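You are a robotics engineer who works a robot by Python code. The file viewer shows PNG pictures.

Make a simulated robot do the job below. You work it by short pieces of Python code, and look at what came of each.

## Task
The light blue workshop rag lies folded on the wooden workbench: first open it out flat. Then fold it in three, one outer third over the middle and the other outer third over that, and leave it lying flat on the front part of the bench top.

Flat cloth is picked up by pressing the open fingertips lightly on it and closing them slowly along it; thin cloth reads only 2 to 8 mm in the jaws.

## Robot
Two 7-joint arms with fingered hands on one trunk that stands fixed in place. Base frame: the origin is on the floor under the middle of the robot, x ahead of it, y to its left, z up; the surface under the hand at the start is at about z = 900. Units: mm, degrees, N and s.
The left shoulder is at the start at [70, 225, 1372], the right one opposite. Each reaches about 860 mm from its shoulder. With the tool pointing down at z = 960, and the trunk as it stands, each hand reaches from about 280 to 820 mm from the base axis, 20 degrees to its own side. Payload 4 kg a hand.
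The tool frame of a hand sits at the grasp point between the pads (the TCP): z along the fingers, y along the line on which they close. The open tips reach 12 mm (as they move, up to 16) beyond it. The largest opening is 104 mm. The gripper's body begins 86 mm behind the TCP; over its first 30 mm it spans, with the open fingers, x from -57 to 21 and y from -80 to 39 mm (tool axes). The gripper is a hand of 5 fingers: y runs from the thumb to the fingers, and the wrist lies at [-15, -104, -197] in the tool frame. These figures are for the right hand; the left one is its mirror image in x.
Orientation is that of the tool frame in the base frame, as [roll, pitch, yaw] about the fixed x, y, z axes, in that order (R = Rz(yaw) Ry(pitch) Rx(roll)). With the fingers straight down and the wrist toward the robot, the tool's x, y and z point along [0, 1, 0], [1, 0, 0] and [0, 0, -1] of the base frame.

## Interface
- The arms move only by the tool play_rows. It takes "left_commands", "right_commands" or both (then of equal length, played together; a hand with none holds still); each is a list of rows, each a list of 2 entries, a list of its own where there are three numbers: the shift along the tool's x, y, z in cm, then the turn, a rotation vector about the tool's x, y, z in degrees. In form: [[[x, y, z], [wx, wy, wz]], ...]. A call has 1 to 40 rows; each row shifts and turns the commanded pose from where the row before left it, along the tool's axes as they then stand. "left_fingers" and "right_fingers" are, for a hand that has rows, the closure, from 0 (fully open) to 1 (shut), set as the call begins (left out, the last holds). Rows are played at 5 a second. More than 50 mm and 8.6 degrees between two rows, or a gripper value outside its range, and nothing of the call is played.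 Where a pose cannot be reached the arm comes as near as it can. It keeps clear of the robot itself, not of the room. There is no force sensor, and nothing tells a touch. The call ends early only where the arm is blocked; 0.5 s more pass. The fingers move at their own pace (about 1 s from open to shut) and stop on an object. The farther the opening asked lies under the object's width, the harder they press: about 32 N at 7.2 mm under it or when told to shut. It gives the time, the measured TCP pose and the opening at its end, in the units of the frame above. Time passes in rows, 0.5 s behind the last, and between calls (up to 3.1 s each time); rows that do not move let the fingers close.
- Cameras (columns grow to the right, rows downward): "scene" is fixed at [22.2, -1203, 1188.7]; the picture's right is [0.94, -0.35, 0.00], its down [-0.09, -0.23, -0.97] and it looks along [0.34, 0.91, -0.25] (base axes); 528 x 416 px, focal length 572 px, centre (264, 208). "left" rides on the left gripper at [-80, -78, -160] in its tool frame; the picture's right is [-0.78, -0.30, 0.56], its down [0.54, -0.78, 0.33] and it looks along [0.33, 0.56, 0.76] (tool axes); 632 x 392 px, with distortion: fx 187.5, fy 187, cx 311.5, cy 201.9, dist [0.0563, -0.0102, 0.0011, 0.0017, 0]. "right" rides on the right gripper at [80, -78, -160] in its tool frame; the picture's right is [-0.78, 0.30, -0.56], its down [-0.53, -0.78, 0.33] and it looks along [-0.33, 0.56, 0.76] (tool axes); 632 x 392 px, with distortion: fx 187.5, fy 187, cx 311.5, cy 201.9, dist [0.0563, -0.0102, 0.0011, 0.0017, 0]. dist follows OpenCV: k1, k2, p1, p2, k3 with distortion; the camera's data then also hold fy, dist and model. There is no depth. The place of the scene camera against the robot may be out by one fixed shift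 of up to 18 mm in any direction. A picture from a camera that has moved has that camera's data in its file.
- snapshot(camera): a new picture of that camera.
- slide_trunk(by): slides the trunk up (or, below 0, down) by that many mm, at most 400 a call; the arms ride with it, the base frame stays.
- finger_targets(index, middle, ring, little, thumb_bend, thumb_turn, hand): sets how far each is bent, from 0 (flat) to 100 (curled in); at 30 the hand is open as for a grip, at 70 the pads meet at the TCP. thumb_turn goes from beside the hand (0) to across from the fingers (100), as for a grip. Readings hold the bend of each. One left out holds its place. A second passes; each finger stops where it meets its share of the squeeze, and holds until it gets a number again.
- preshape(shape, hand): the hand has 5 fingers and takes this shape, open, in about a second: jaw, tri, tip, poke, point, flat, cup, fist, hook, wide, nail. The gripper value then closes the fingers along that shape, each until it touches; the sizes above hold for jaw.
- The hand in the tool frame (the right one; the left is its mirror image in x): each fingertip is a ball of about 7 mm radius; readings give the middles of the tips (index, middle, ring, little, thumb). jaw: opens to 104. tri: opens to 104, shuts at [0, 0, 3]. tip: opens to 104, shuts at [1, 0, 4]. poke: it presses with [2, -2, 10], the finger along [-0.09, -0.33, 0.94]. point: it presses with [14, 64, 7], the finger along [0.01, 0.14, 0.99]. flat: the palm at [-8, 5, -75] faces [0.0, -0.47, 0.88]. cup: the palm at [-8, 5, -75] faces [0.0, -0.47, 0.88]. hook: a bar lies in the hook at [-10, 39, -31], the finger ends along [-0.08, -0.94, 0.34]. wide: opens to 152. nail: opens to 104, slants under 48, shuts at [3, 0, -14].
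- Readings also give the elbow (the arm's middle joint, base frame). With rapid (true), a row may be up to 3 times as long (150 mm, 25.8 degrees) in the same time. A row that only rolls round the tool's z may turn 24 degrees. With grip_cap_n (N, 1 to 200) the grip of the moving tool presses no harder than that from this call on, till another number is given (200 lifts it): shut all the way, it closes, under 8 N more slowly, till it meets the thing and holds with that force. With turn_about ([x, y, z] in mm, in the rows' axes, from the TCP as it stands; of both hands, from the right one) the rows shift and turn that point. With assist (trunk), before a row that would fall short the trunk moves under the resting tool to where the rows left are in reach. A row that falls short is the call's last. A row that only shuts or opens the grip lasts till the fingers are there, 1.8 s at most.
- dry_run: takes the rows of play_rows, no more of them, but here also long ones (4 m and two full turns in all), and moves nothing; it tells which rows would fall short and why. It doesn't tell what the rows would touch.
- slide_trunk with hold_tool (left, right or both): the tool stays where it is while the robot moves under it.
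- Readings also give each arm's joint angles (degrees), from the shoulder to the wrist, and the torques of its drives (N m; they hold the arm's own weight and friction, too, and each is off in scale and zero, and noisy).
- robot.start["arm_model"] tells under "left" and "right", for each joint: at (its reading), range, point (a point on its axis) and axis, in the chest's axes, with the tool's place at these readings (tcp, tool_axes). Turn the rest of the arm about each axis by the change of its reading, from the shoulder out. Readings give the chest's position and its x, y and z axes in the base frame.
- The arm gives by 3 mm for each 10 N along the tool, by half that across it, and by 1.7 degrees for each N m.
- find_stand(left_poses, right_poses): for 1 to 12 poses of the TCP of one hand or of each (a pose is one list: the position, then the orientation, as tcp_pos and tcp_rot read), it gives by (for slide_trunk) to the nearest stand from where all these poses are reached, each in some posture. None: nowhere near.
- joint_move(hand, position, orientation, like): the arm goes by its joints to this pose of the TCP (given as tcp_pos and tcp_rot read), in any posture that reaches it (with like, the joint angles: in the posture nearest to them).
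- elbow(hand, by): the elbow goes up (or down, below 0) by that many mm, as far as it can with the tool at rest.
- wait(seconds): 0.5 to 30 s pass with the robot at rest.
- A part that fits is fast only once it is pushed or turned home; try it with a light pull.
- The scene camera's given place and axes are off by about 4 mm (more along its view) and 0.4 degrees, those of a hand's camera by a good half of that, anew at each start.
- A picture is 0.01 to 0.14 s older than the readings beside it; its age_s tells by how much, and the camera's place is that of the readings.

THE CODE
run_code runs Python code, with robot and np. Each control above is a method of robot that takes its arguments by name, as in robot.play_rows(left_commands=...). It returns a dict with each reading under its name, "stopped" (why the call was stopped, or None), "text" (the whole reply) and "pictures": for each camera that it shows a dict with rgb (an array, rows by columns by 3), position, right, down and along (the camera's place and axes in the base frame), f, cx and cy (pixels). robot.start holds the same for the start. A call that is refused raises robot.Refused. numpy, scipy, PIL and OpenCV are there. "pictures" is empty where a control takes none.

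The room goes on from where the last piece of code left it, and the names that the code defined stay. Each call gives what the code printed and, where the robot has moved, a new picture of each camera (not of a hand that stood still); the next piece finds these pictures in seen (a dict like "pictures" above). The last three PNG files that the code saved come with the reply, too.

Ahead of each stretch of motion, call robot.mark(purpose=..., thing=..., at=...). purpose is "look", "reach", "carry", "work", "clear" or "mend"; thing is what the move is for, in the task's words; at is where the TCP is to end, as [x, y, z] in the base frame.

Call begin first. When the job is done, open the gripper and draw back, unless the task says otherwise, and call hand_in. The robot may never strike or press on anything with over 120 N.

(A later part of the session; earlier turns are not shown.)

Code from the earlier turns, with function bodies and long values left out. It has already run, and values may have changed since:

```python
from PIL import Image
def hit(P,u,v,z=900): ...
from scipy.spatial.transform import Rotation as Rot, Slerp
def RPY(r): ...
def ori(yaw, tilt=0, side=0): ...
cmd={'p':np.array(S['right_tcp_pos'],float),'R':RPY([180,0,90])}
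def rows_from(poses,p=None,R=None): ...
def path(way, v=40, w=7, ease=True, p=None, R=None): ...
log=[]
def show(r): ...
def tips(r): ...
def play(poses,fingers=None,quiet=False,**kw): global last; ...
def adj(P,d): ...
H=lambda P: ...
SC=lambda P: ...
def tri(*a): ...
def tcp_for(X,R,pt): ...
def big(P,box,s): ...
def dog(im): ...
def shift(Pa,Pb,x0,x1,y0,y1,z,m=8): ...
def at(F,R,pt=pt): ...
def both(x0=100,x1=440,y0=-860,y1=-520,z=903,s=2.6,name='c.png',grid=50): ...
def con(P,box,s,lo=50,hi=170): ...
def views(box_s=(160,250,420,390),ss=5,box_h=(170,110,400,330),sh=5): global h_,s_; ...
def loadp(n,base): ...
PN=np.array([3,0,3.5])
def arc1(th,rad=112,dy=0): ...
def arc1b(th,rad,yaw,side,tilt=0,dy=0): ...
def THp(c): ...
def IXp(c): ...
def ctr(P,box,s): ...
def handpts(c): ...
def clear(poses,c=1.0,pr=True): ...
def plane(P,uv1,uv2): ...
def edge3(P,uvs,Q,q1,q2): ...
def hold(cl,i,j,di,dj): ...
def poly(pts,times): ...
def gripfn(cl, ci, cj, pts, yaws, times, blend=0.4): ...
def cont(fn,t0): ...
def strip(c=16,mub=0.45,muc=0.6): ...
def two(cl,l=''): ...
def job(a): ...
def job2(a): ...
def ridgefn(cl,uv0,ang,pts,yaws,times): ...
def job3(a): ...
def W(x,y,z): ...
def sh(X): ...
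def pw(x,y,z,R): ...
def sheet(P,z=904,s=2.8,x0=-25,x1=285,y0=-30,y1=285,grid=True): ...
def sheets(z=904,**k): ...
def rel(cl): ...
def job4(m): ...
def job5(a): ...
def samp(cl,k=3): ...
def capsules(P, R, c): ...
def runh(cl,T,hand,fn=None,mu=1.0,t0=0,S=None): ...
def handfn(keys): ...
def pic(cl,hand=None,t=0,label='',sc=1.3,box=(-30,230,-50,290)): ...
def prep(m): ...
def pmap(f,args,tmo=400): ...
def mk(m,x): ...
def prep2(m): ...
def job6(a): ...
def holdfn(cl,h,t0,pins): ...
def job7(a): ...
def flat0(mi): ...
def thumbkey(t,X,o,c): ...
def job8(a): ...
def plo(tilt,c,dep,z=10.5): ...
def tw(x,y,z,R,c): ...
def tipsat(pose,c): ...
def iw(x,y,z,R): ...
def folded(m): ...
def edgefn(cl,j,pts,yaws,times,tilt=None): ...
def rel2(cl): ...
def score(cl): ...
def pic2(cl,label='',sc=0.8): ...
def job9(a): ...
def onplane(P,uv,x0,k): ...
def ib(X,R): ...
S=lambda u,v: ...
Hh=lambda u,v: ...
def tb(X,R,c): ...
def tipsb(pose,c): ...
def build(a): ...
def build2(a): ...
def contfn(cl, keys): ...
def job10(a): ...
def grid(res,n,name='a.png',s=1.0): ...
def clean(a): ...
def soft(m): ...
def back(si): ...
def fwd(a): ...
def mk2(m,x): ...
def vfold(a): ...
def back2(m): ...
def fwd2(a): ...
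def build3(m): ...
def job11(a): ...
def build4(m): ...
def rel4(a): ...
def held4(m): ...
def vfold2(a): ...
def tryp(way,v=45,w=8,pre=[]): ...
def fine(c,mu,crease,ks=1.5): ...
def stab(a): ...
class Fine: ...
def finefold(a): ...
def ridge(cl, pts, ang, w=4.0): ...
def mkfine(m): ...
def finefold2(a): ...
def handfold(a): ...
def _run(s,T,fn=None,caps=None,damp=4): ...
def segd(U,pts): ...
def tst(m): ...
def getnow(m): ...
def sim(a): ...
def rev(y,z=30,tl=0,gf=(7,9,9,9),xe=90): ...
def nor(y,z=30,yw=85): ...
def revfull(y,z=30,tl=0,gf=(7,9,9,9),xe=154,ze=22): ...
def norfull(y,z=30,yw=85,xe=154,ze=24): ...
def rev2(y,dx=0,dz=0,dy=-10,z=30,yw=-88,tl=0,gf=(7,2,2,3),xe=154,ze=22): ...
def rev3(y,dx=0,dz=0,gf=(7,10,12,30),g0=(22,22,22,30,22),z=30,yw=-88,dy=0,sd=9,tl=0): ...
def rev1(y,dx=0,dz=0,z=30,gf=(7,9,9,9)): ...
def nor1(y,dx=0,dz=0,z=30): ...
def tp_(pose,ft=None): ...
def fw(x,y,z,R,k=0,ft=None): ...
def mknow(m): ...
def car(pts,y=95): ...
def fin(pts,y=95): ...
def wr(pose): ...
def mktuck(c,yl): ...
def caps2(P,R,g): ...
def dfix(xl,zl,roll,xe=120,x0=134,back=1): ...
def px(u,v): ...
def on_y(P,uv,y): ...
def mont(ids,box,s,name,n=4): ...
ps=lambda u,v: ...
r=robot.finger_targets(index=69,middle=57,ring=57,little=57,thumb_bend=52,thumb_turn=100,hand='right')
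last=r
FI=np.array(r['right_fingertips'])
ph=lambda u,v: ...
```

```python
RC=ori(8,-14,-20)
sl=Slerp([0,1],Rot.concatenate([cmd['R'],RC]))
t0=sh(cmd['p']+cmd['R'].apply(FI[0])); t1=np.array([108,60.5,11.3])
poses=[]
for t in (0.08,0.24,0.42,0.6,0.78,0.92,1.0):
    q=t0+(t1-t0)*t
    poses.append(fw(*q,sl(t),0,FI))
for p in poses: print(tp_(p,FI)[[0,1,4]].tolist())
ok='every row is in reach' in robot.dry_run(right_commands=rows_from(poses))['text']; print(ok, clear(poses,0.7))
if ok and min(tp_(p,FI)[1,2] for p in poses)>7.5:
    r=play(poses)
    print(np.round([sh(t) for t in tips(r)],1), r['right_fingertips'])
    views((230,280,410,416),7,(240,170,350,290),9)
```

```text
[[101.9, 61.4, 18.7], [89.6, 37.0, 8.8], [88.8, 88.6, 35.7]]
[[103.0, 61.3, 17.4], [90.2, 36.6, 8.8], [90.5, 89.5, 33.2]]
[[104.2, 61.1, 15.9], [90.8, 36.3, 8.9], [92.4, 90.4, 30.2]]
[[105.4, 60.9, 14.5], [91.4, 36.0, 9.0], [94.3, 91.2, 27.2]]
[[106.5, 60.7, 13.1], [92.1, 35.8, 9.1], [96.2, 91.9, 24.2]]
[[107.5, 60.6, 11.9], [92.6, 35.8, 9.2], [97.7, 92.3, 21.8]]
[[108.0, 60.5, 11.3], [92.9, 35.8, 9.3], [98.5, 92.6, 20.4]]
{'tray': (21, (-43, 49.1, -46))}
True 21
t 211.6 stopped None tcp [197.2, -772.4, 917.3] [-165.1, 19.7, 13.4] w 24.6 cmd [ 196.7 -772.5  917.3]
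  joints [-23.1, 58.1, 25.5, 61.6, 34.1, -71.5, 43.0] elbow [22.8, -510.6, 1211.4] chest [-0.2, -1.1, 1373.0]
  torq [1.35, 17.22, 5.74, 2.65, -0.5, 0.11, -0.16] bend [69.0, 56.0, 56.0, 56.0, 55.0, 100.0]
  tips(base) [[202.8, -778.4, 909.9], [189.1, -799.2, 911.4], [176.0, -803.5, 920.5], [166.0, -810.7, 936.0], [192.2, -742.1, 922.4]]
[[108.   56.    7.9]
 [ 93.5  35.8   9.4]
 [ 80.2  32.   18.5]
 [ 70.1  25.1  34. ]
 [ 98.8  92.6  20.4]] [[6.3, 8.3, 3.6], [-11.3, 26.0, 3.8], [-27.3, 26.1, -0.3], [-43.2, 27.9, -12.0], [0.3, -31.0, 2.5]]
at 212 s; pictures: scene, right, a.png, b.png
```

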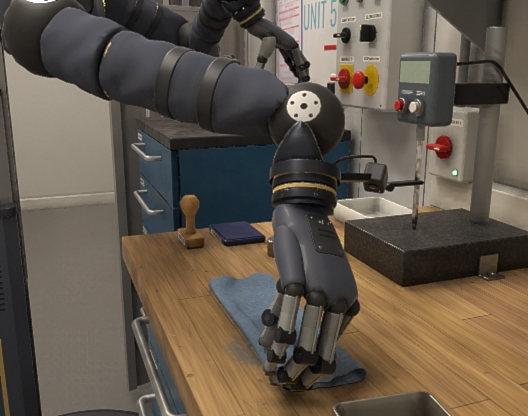

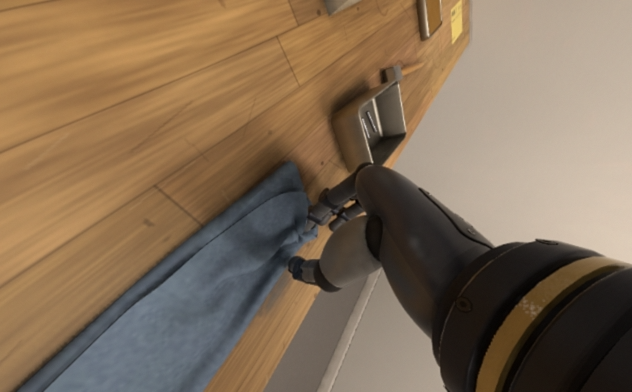

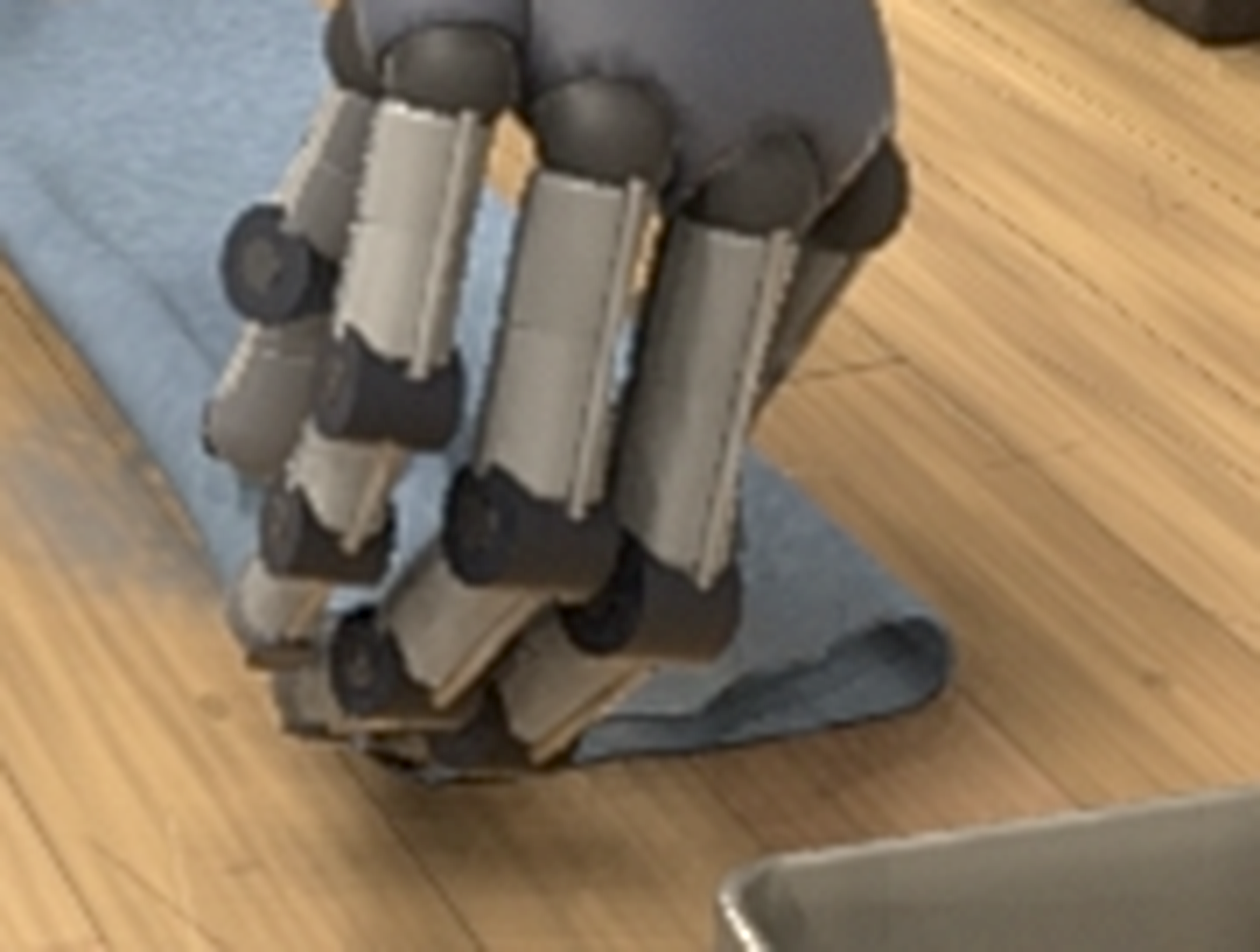

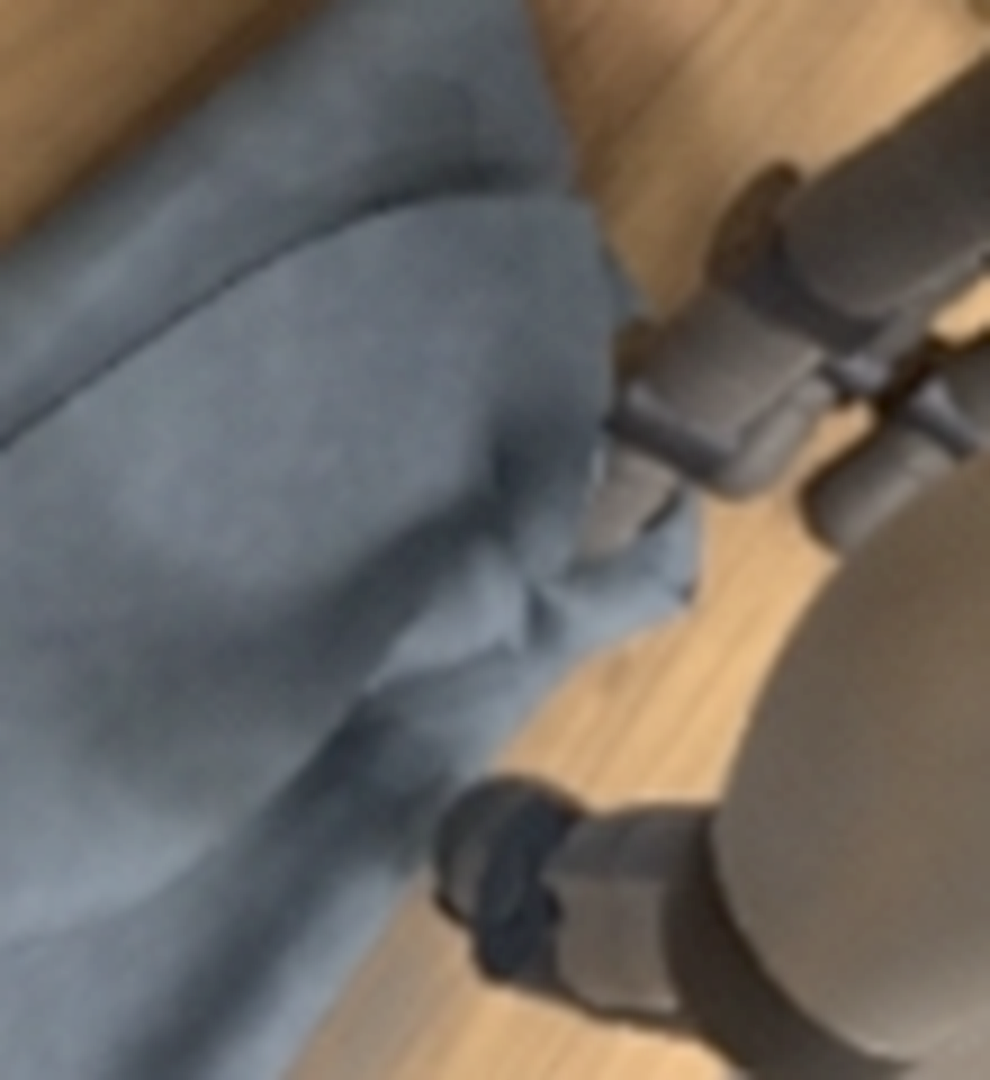

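```python
FI=np.array(last['right_fingertips'])
RD=ori(-10,-19,-20)
sl=Slerp([0,1],Rot.concatenate([cmd['R'],RD]))
t0=sh(cmd['p']+cmd['R'].apply(FI[0])); t1=np.array([120,52,11.5]); print(t0)
poses=[]
for t,tz in ((0.03,0.5),(0.16,0.7),(0.36,0.8),(0.56,0.9),(0.76,1),(0.92,1),(1.0,1)):
    q=t0+(t1-t0)*[t,t,tz]
    poses.append(fw(*q,sl(t),0,FI))
for p in poses: print(tp_(p,FI)[[0,1,4]].tolist())
ok='every row is in reach' in robot.dry_run(right_commands=rows_from(poses))['text']; print(ok, clear(poses,0.7), wr(poses[-1]))
if ok and min(tp_(p,FI)[1,2] for p in poses)>7.5:
    r=play(poses)
    print(np.round([sh(t) for t in tips(r)],1), r['right_fingertips'])
    views((230,280,410,416),7,(240,170,350,290),9)
```

```text
[107.5  55.9   7.9]
[[107.9, 55.8, 9.7], [93.0, 35.8, 11.0], [99.2, 92.5, 22.3]]
[[109.5, 55.3, 10.4], [93.9, 35.9, 11.5], [102.3, 92.2, 23.4]]
[[112.0, 54.5, 10.8], [95.2, 36.1, 11.5], [107.1, 91.5, 24.4]]
[[114.5, 53.7, 11.1], [96.5, 36.4, 11.6], [111.9, 90.7, 25.4]]
[[117.0, 52.9, 11.5], [98.0, 36.8, 11.6], [116.8, 89.8, 26.4]]
[[119.0, 52.3, 11.5], [99.2, 37.1, 11.4], [120.6, 88.9, 27.0]]
[[120.0, 52.0, 11.5], [99.8, 37.3, 11.3], [122.5, 88.4, 27.2]]
{'tray': (37, (-43, 49.1, -46))}
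True 37 608.6928996006334
t 213.6 stopped None tcp [211.7, -774.4, 921.2] [-159.6, 18.9, -3.1] w 24.6 cmd [ 211.3 -775.2  921.4]
  joints [-2.8, 60.0, 16.8, 44.1, 34.2, -79.8, 47.7] elbow [79.9, -513.2, 1210.8] chest [-0.3, -1.1, 1373.0]
  torq [3.41, 19.81, 4.14, 2.97, -0.38, -0.14, -0.13] bend [69.0, 56.0, 56.0, 56.0, 55.0, 100.0]
  tips(base) [[215.3, -781.1, 913.2], [195.7, -796.6, 912.9], [181.7, -797.4, 921.7], [169.7, -802.5, 936.6], [216.3, -744.7, 929.1]]
[[120.4  52.8  11.2]
 [100.2  38.1  10.9]
 [ 86.2  37.8  19.7]
 [ 74.1  33.2  34.6]
 [122.9  89.2  27.1]] [[6.3, 8.3, 3.6], [-11.3, 26.0, 3.8], [-27.3, 26.1, -0.3], [-43.2, 27.9, -12.0], [0.3, -31.0, 2.5]]
at 214 s; pictures: scene, right, a.png, b.png
```

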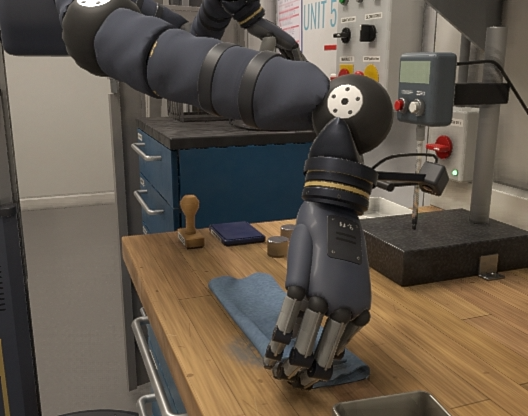

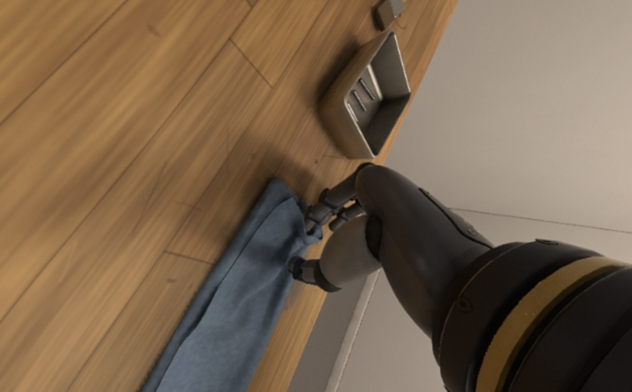

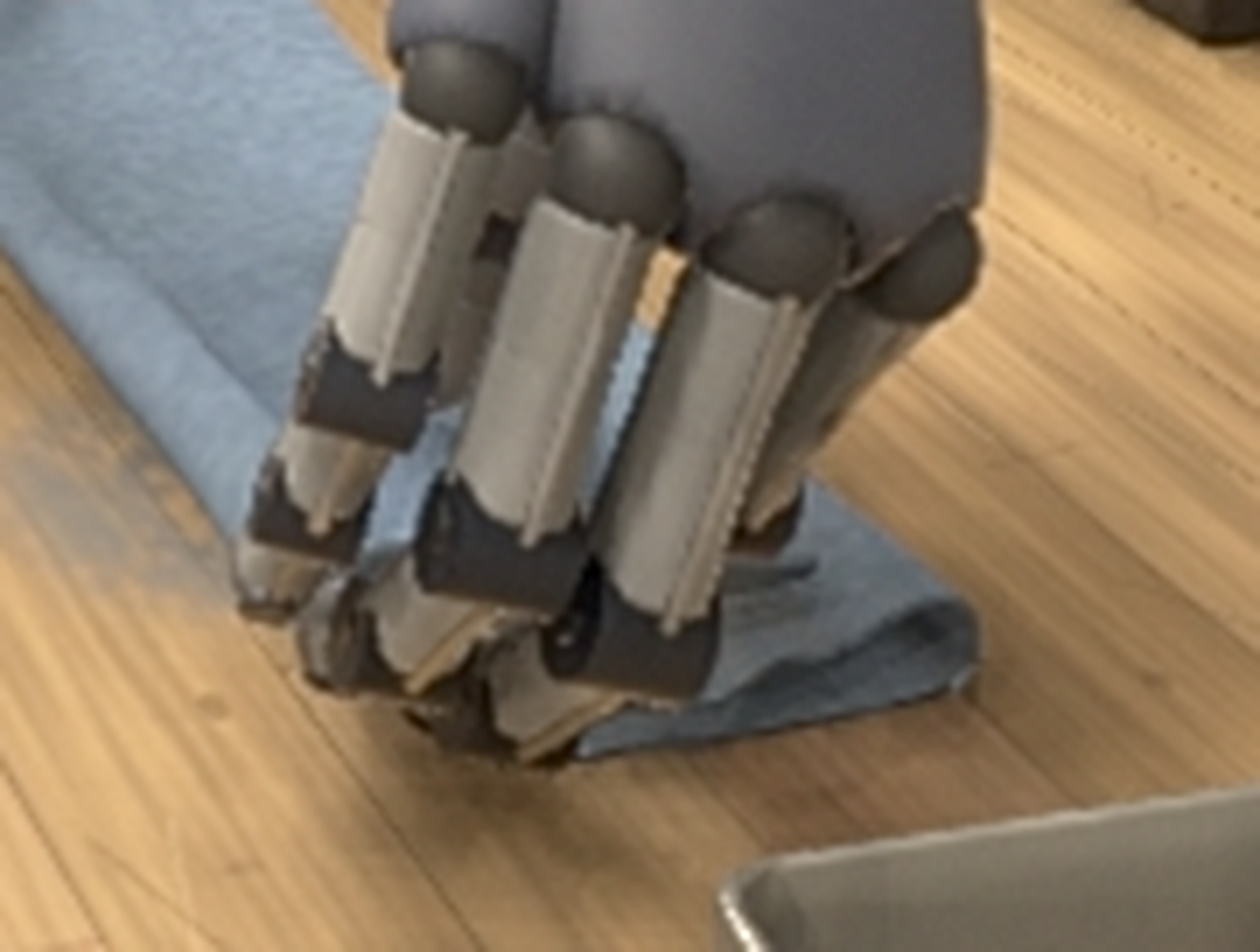

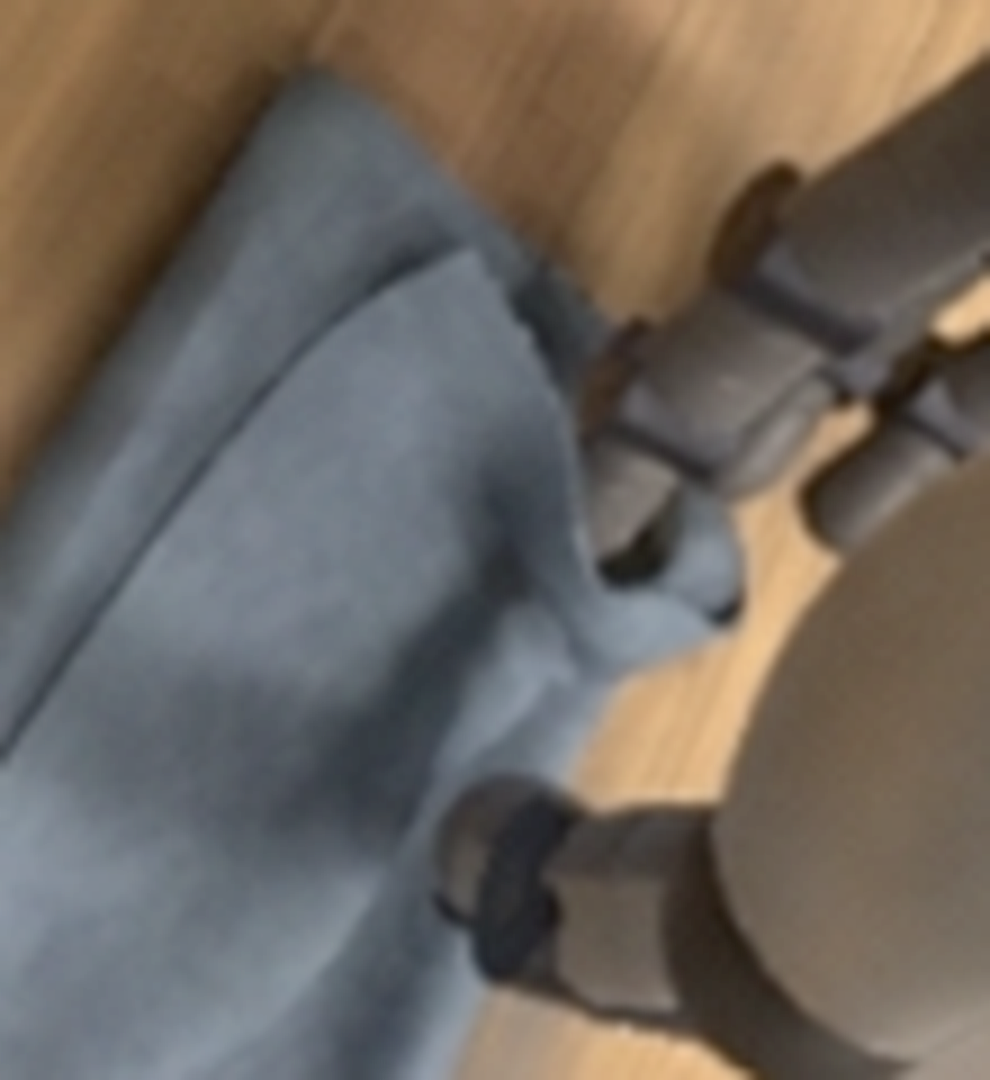

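```python
r=robot.finger_targets(index=71,middle=57,ring=57,little=57,thumb_bend=73,thumb_turn=100,hand='right'); last=r; log.append(r); show(r)
ft=np.array(r['right_fingertips']); print(np.round([sh(t) for t in tips(r)],1), ft.tolist(), np.linalg.norm(ft[0]-ft[4]))
views((230,280,410,416),7,(240,170,350,290),9)
```

```text
t 214.8 stopped None tcp [211.8, -774.6, 921.0] [-159.6, 18.9, -3.1] w 1.1 cmd [ 211.3 -775.2  921.4]
  joints [-2.6, 60.0, 16.7, 44.0, 34.2, -79.7, 47.6] elbow [82.0, -513.8, 1211.3] chest [-0.4, -1.1, 1373.0]
  torq [3.6, 19.63, 3.87, 3.01, -0.43, -0.07, -0.18] bend [71.0, 56.0, 56.0, 56.0, 67.0, 100.0]
  tips(base) [[215.1, -778.5, 914.5], [195.8, -796.8, 912.7], [181.8, -797.6, 921.5], [169.8, -802.7, 936.4], [212.3, -764.4, 922.2]]
[[120.3  55.5  12.5]
 [100.3  37.9  10.7]
 [ 86.3  37.6  19.5]
 [ 74.2  33.   34.4]
 [118.1  69.6  20.2]] [[5.4, 5.2, 3.4], [-11.3, 26.0, 3.8], [-27.3, 26.1, -0.3], [-43.2, 27.9, -12.0], [-0.4, -10.0, 2.5]] 16.293863875704865
at 215 s; pictures: scene, right, a.png, b.png
```

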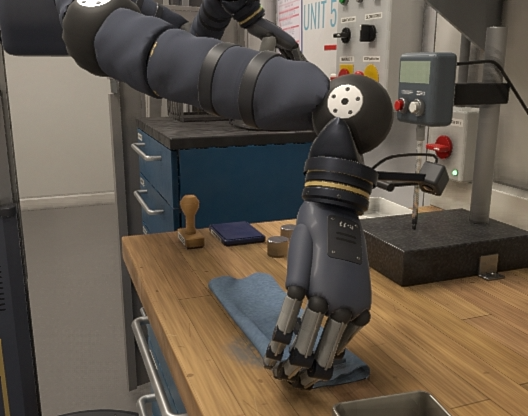

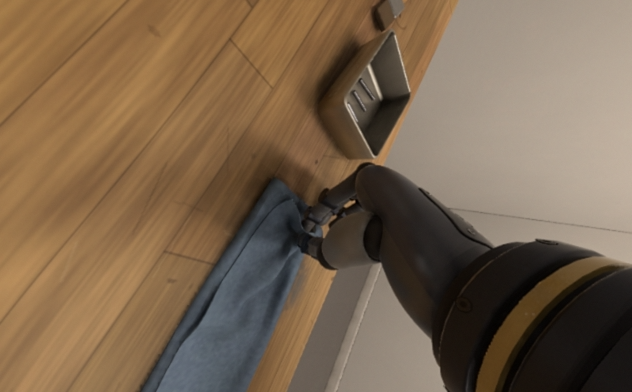

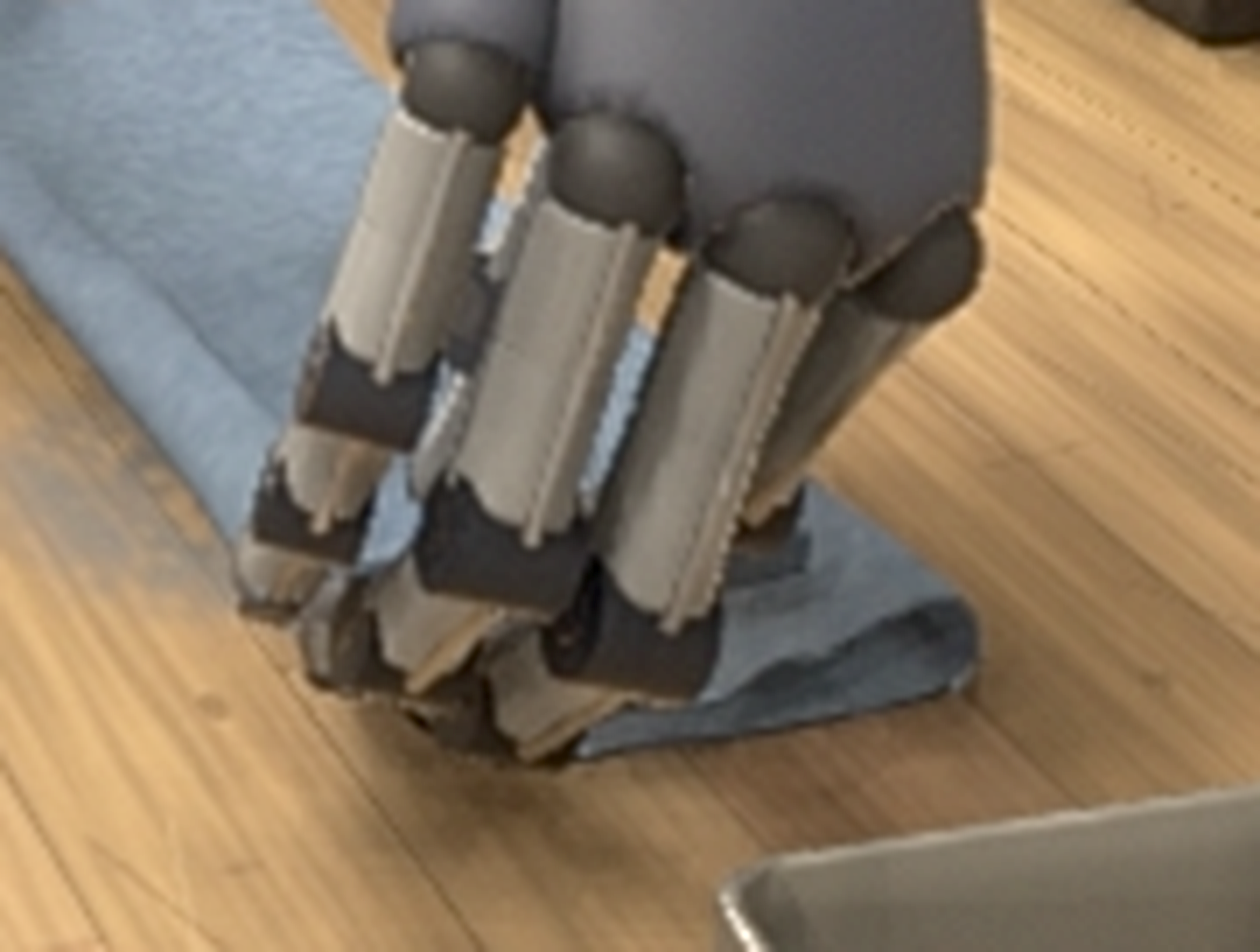

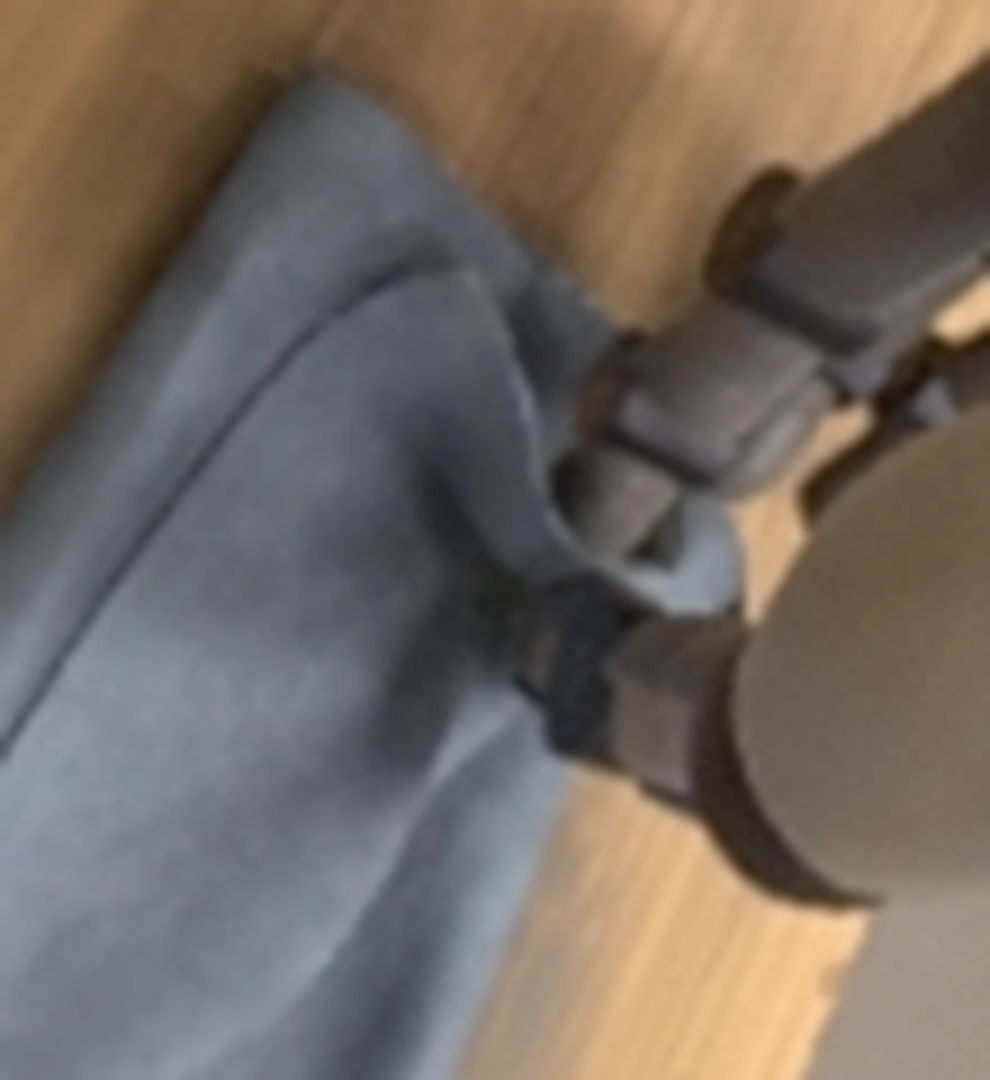

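```python
r=robot.finger_targets(index=72,middle=57,ring=57,little=57,thumb_bend=73,thumb_turn=100,hand='right'); last=r; log.append(r)
ft=np.array(r['right_fingertips']); print(r['right_bend'],r['right_grip_width'],ft.tolist(), np.linalg.norm(ft[0]-ft[4]))
print(sh(cmd['p']+cmd['R'].apply(PN)))
RE=ori(-6,-17,-12)
poses=path([pw(119,59,24,ori(-8,-18,-16)),pw(120,54,33,RE)],v=5,w=4)
ok='every row is in reach' in robot.dry_run(right_commands=rows_from(poses))['text']; print(ok, clear(poses,0.7), wr(poses[-1]))
robot.mark(purpose='mend',thing='light blue workshop rag, near corner lifted free',at=poses[-1][0].round().tolist())
r=play(poses)
ft=np.array(r['right_fingertips']); print(np.round([sh(t) for t in tips(r)],1), np.linalg.norm(ft[0]-ft[4]))
views((230,280,410,416),7,(220,160,350,300),8)
sheets(910)
```

```text
[70.0, 56.0, 56.0, 56.0, 73.0, 100.0] 0.1 [[5.0, 7.2, 3.9], [-11.3, 26.0, 3.8], [-27.3, 26.1, -0.3], [-43.2, 27.9, -12.0], [-0.7, -4.7, 1.4]] 13.429445260322558
[118.6  59.9  15.4]
{'tray': (34, (6, 49.1, -29))}
True 34 586.1109590636171
t 219.0 stopped None tcp [213.1, -782.5, 938.8] [-162.6, 11.8, -2.1] w 0.1 cmd [ 212.5 -780.9  938.9]
  joints [-16.6, 59.2, 29.4, 55.1, 37.4, -76.9, 49.6] elbow [41.4, -512.2, 1215.7] chest [-0.4, -1.1, 1373.0]
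  torq [2.04, 19.24, 5.08, 3.2, -0.37, -0.01, -0.14] bend [70.0, 56.0, 56.0, 56.0, 73.0, 100.0]
  tips(base) [[216.6, -788.3, 932.0], [198.8, -805.7, 930.0], [183.9, -806.4, 937.0], [170.4, -811.2, 950.7], [212.6, -777.6, 939.0]]
[[121.4  45.5  30. ]
 [103.   28.9  28. ]
 [ 88.1  28.7  35. ]
 [ 74.4  24.5  48.7]
 [117.9  56.4  37. ]] 13.429445260322558
at 219 s; pictures: scene, right, a.png, b.png, c.png
```

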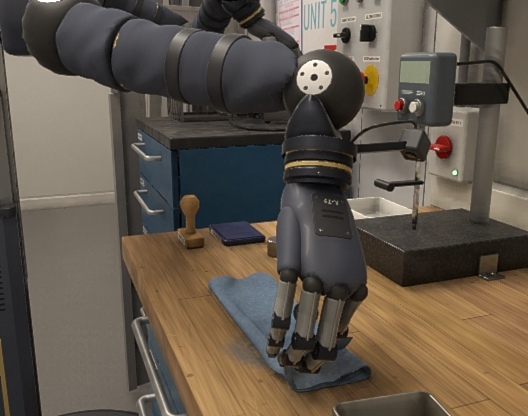

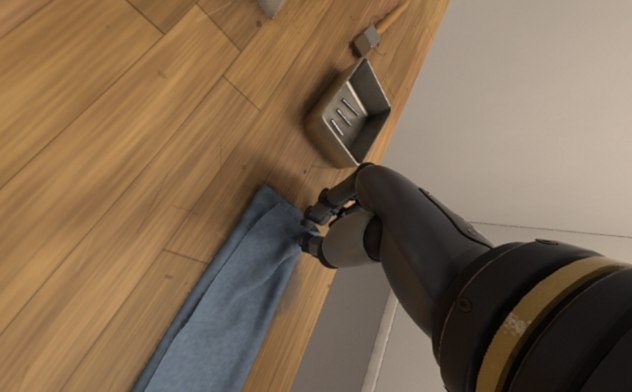

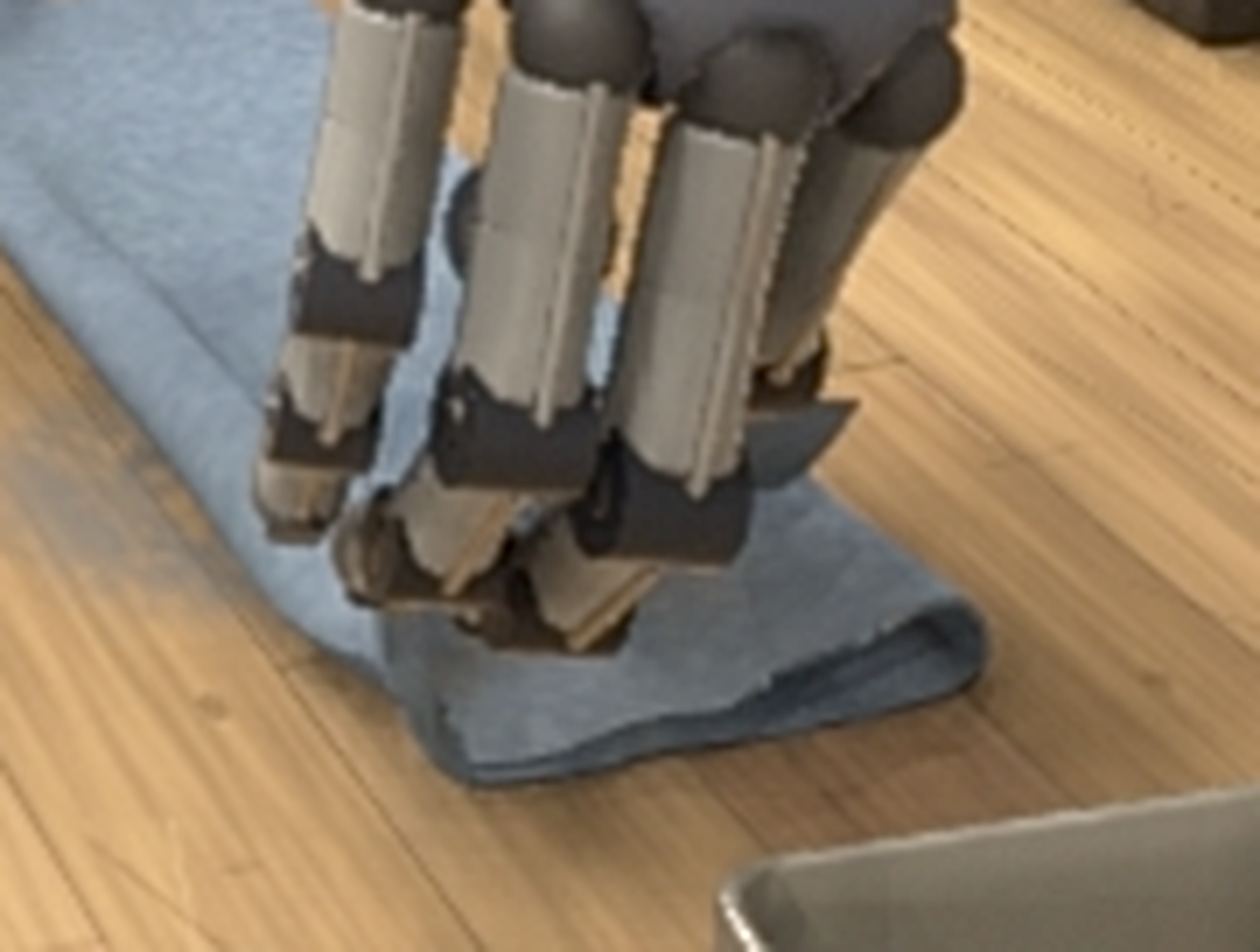

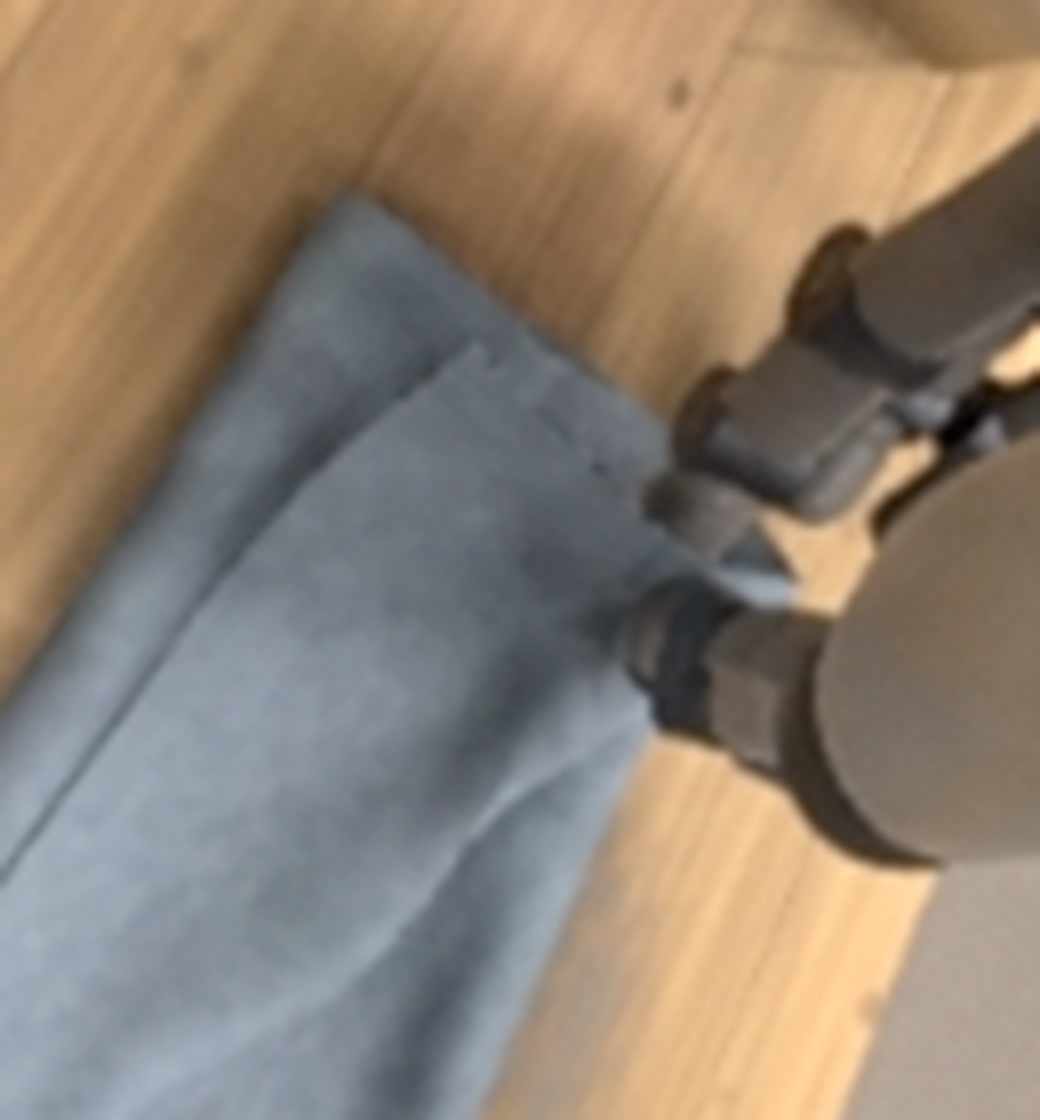

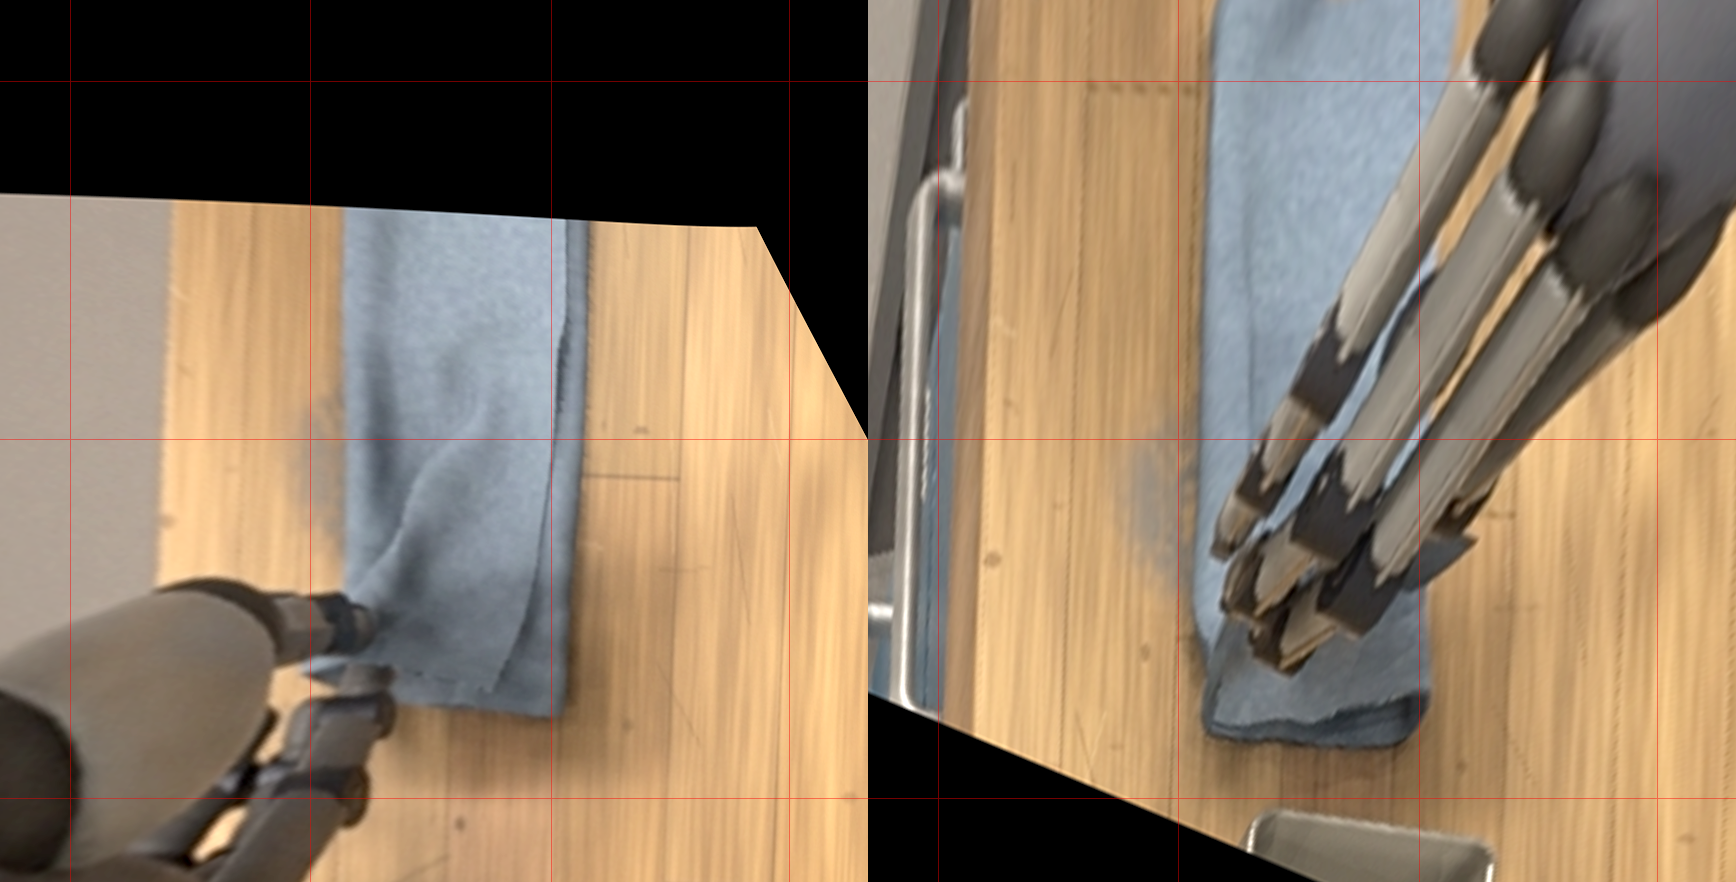

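```python
ph=lambda u,v:(220+u/8-.5,160+v/8-.5); ps=lambda u,v:(230+u/7-.5,280+v/7-.5)
for k,(a,b) in {'C':((480,345),(858,400)),'f1':((355,192),(980,625))}.items():
    X,e=tri((h_,ph(*a)),(s_,ps(*b))); print(k,sh(X),e)
for k,b in {'base l':(490,785),'base m':(720,745),'base r':(900,710)}.items(): print(k,sh(hit(s_,*ps(*b),902)))
print('A',sh(hit(s_,*ps(468,762),905)))
print(sh(np.array(last['right_tcp_pos'])+RPY(last['right_tcp_rot']).apply(PN)))
Image.fromarray(con(h_,(240,170,340,290),9,40,165)).save('a.png')
Image.fromarray(con(s_,(255,325,385,405),10,20,180)).save('b.png')
```

```text
C [162.1  44.   36.6] [0.4, 0.4]
f1 [173.8  30.    8.7] [0.9, 0.9]
base l [104.   34.3   0. ]
base m [135.1  31.2   0. ]
base r [160.6  29.4   0. ]
A [101.6  35.7   3. ]
[120.5  52.4  32.9]
at 219 s; pictures: a.png, b.png
```

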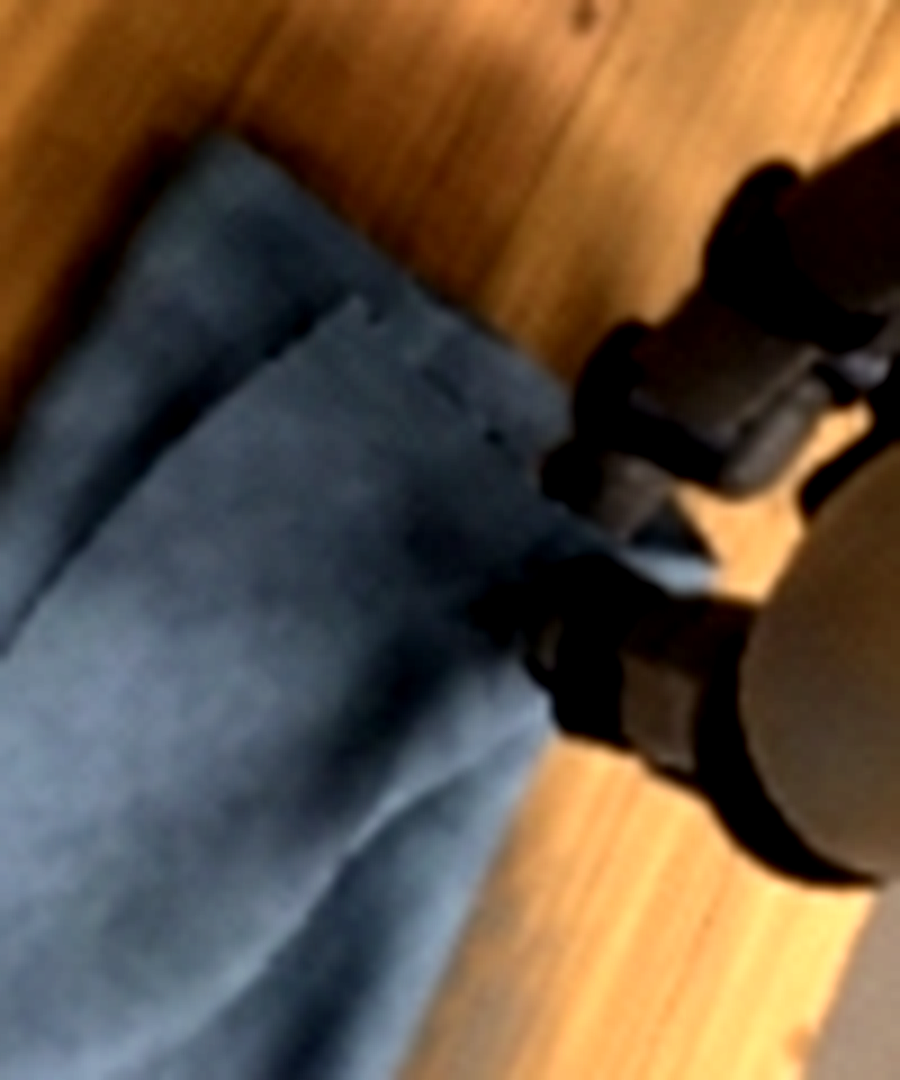

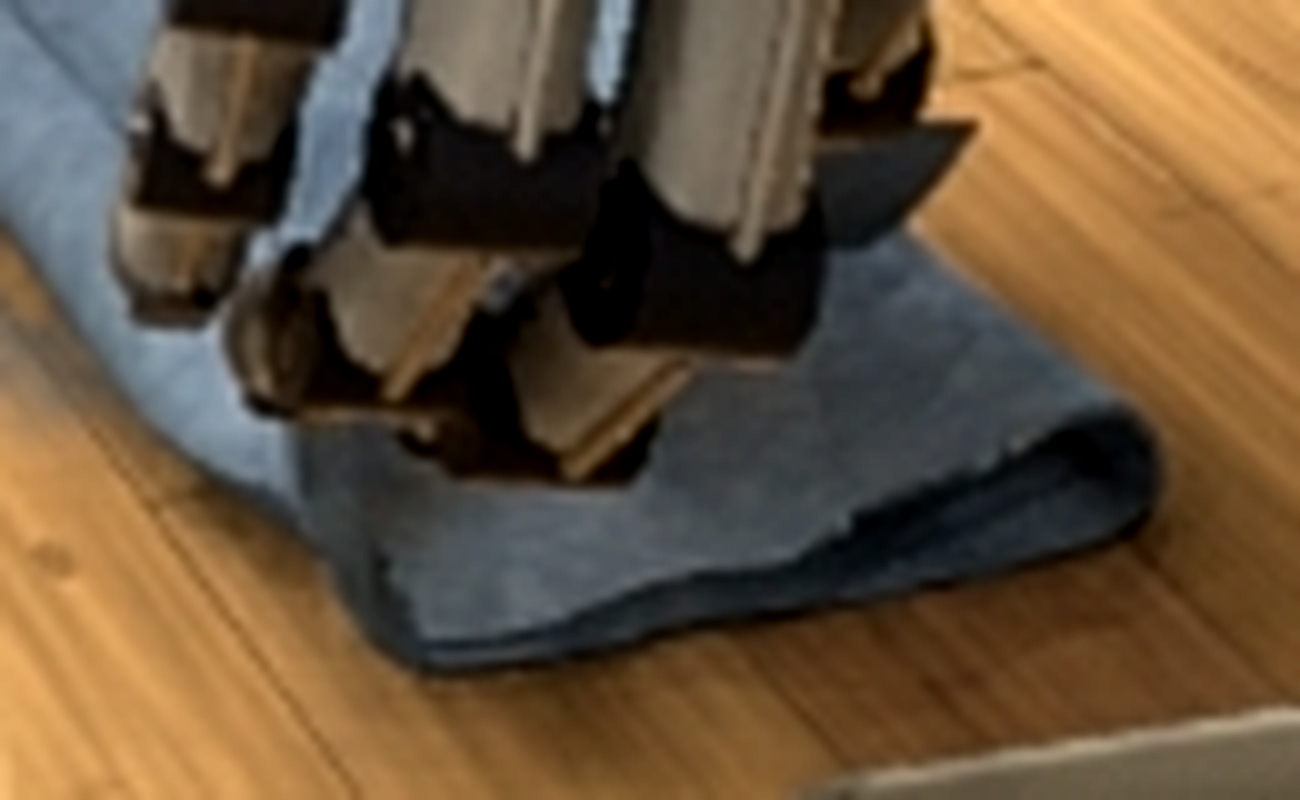

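```python
RF=ori(-6,-17,-8)
poses=path([pw(130,44,45,RF)],v=5,w=4)
ok='every row is in reach' in robot.dry_run(right_commands=rows_from(poses))['text']; print(ok, clear(poses,0.7), wr(poses[-1]))
robot.mark(purpose='mend',thing='light blue workshop rag, ridge pulled out and corner laid down',at=pw(130,38,17,RF)[0].round().tolist())
r=play(poses)
views((180,250,420,416),5,(200,160,350,330),7)
sheets(910)
```

```text
{'tray': (29, (6, 49.1, -29))}
True 29 587.9135944726461
t 220.7 stopped None tcp [223.3, -789.2, 950.7] [-162.8, 7.7, -3.6] w 0.1 cmd [ 222.6 -790.4  950.7]
  joints [-16.3, 59.5, 32.2, 54.5, 38.6, -75.7, 49.4] elbow [40.5, -513.7, 1214.2] chest [-0.5, -1.0, 1373.0]
  torq [1.83, 18.66, 5.09, 3.57, -0.33, 0.22, -0.18] bend [70.0, 56.0, 56.0, 56.0, 73.0, 100.0]
  tips(base) [[227.1, -795.2, 944.2], [209.1, -812.1, 941.0], [193.7, -812.4, 947.0], [179.1, -816.7, 959.7], [222.9, -784.3, 950.8]]
at 221 s; pictures: scene, right, a.png, b.png, c.png
```

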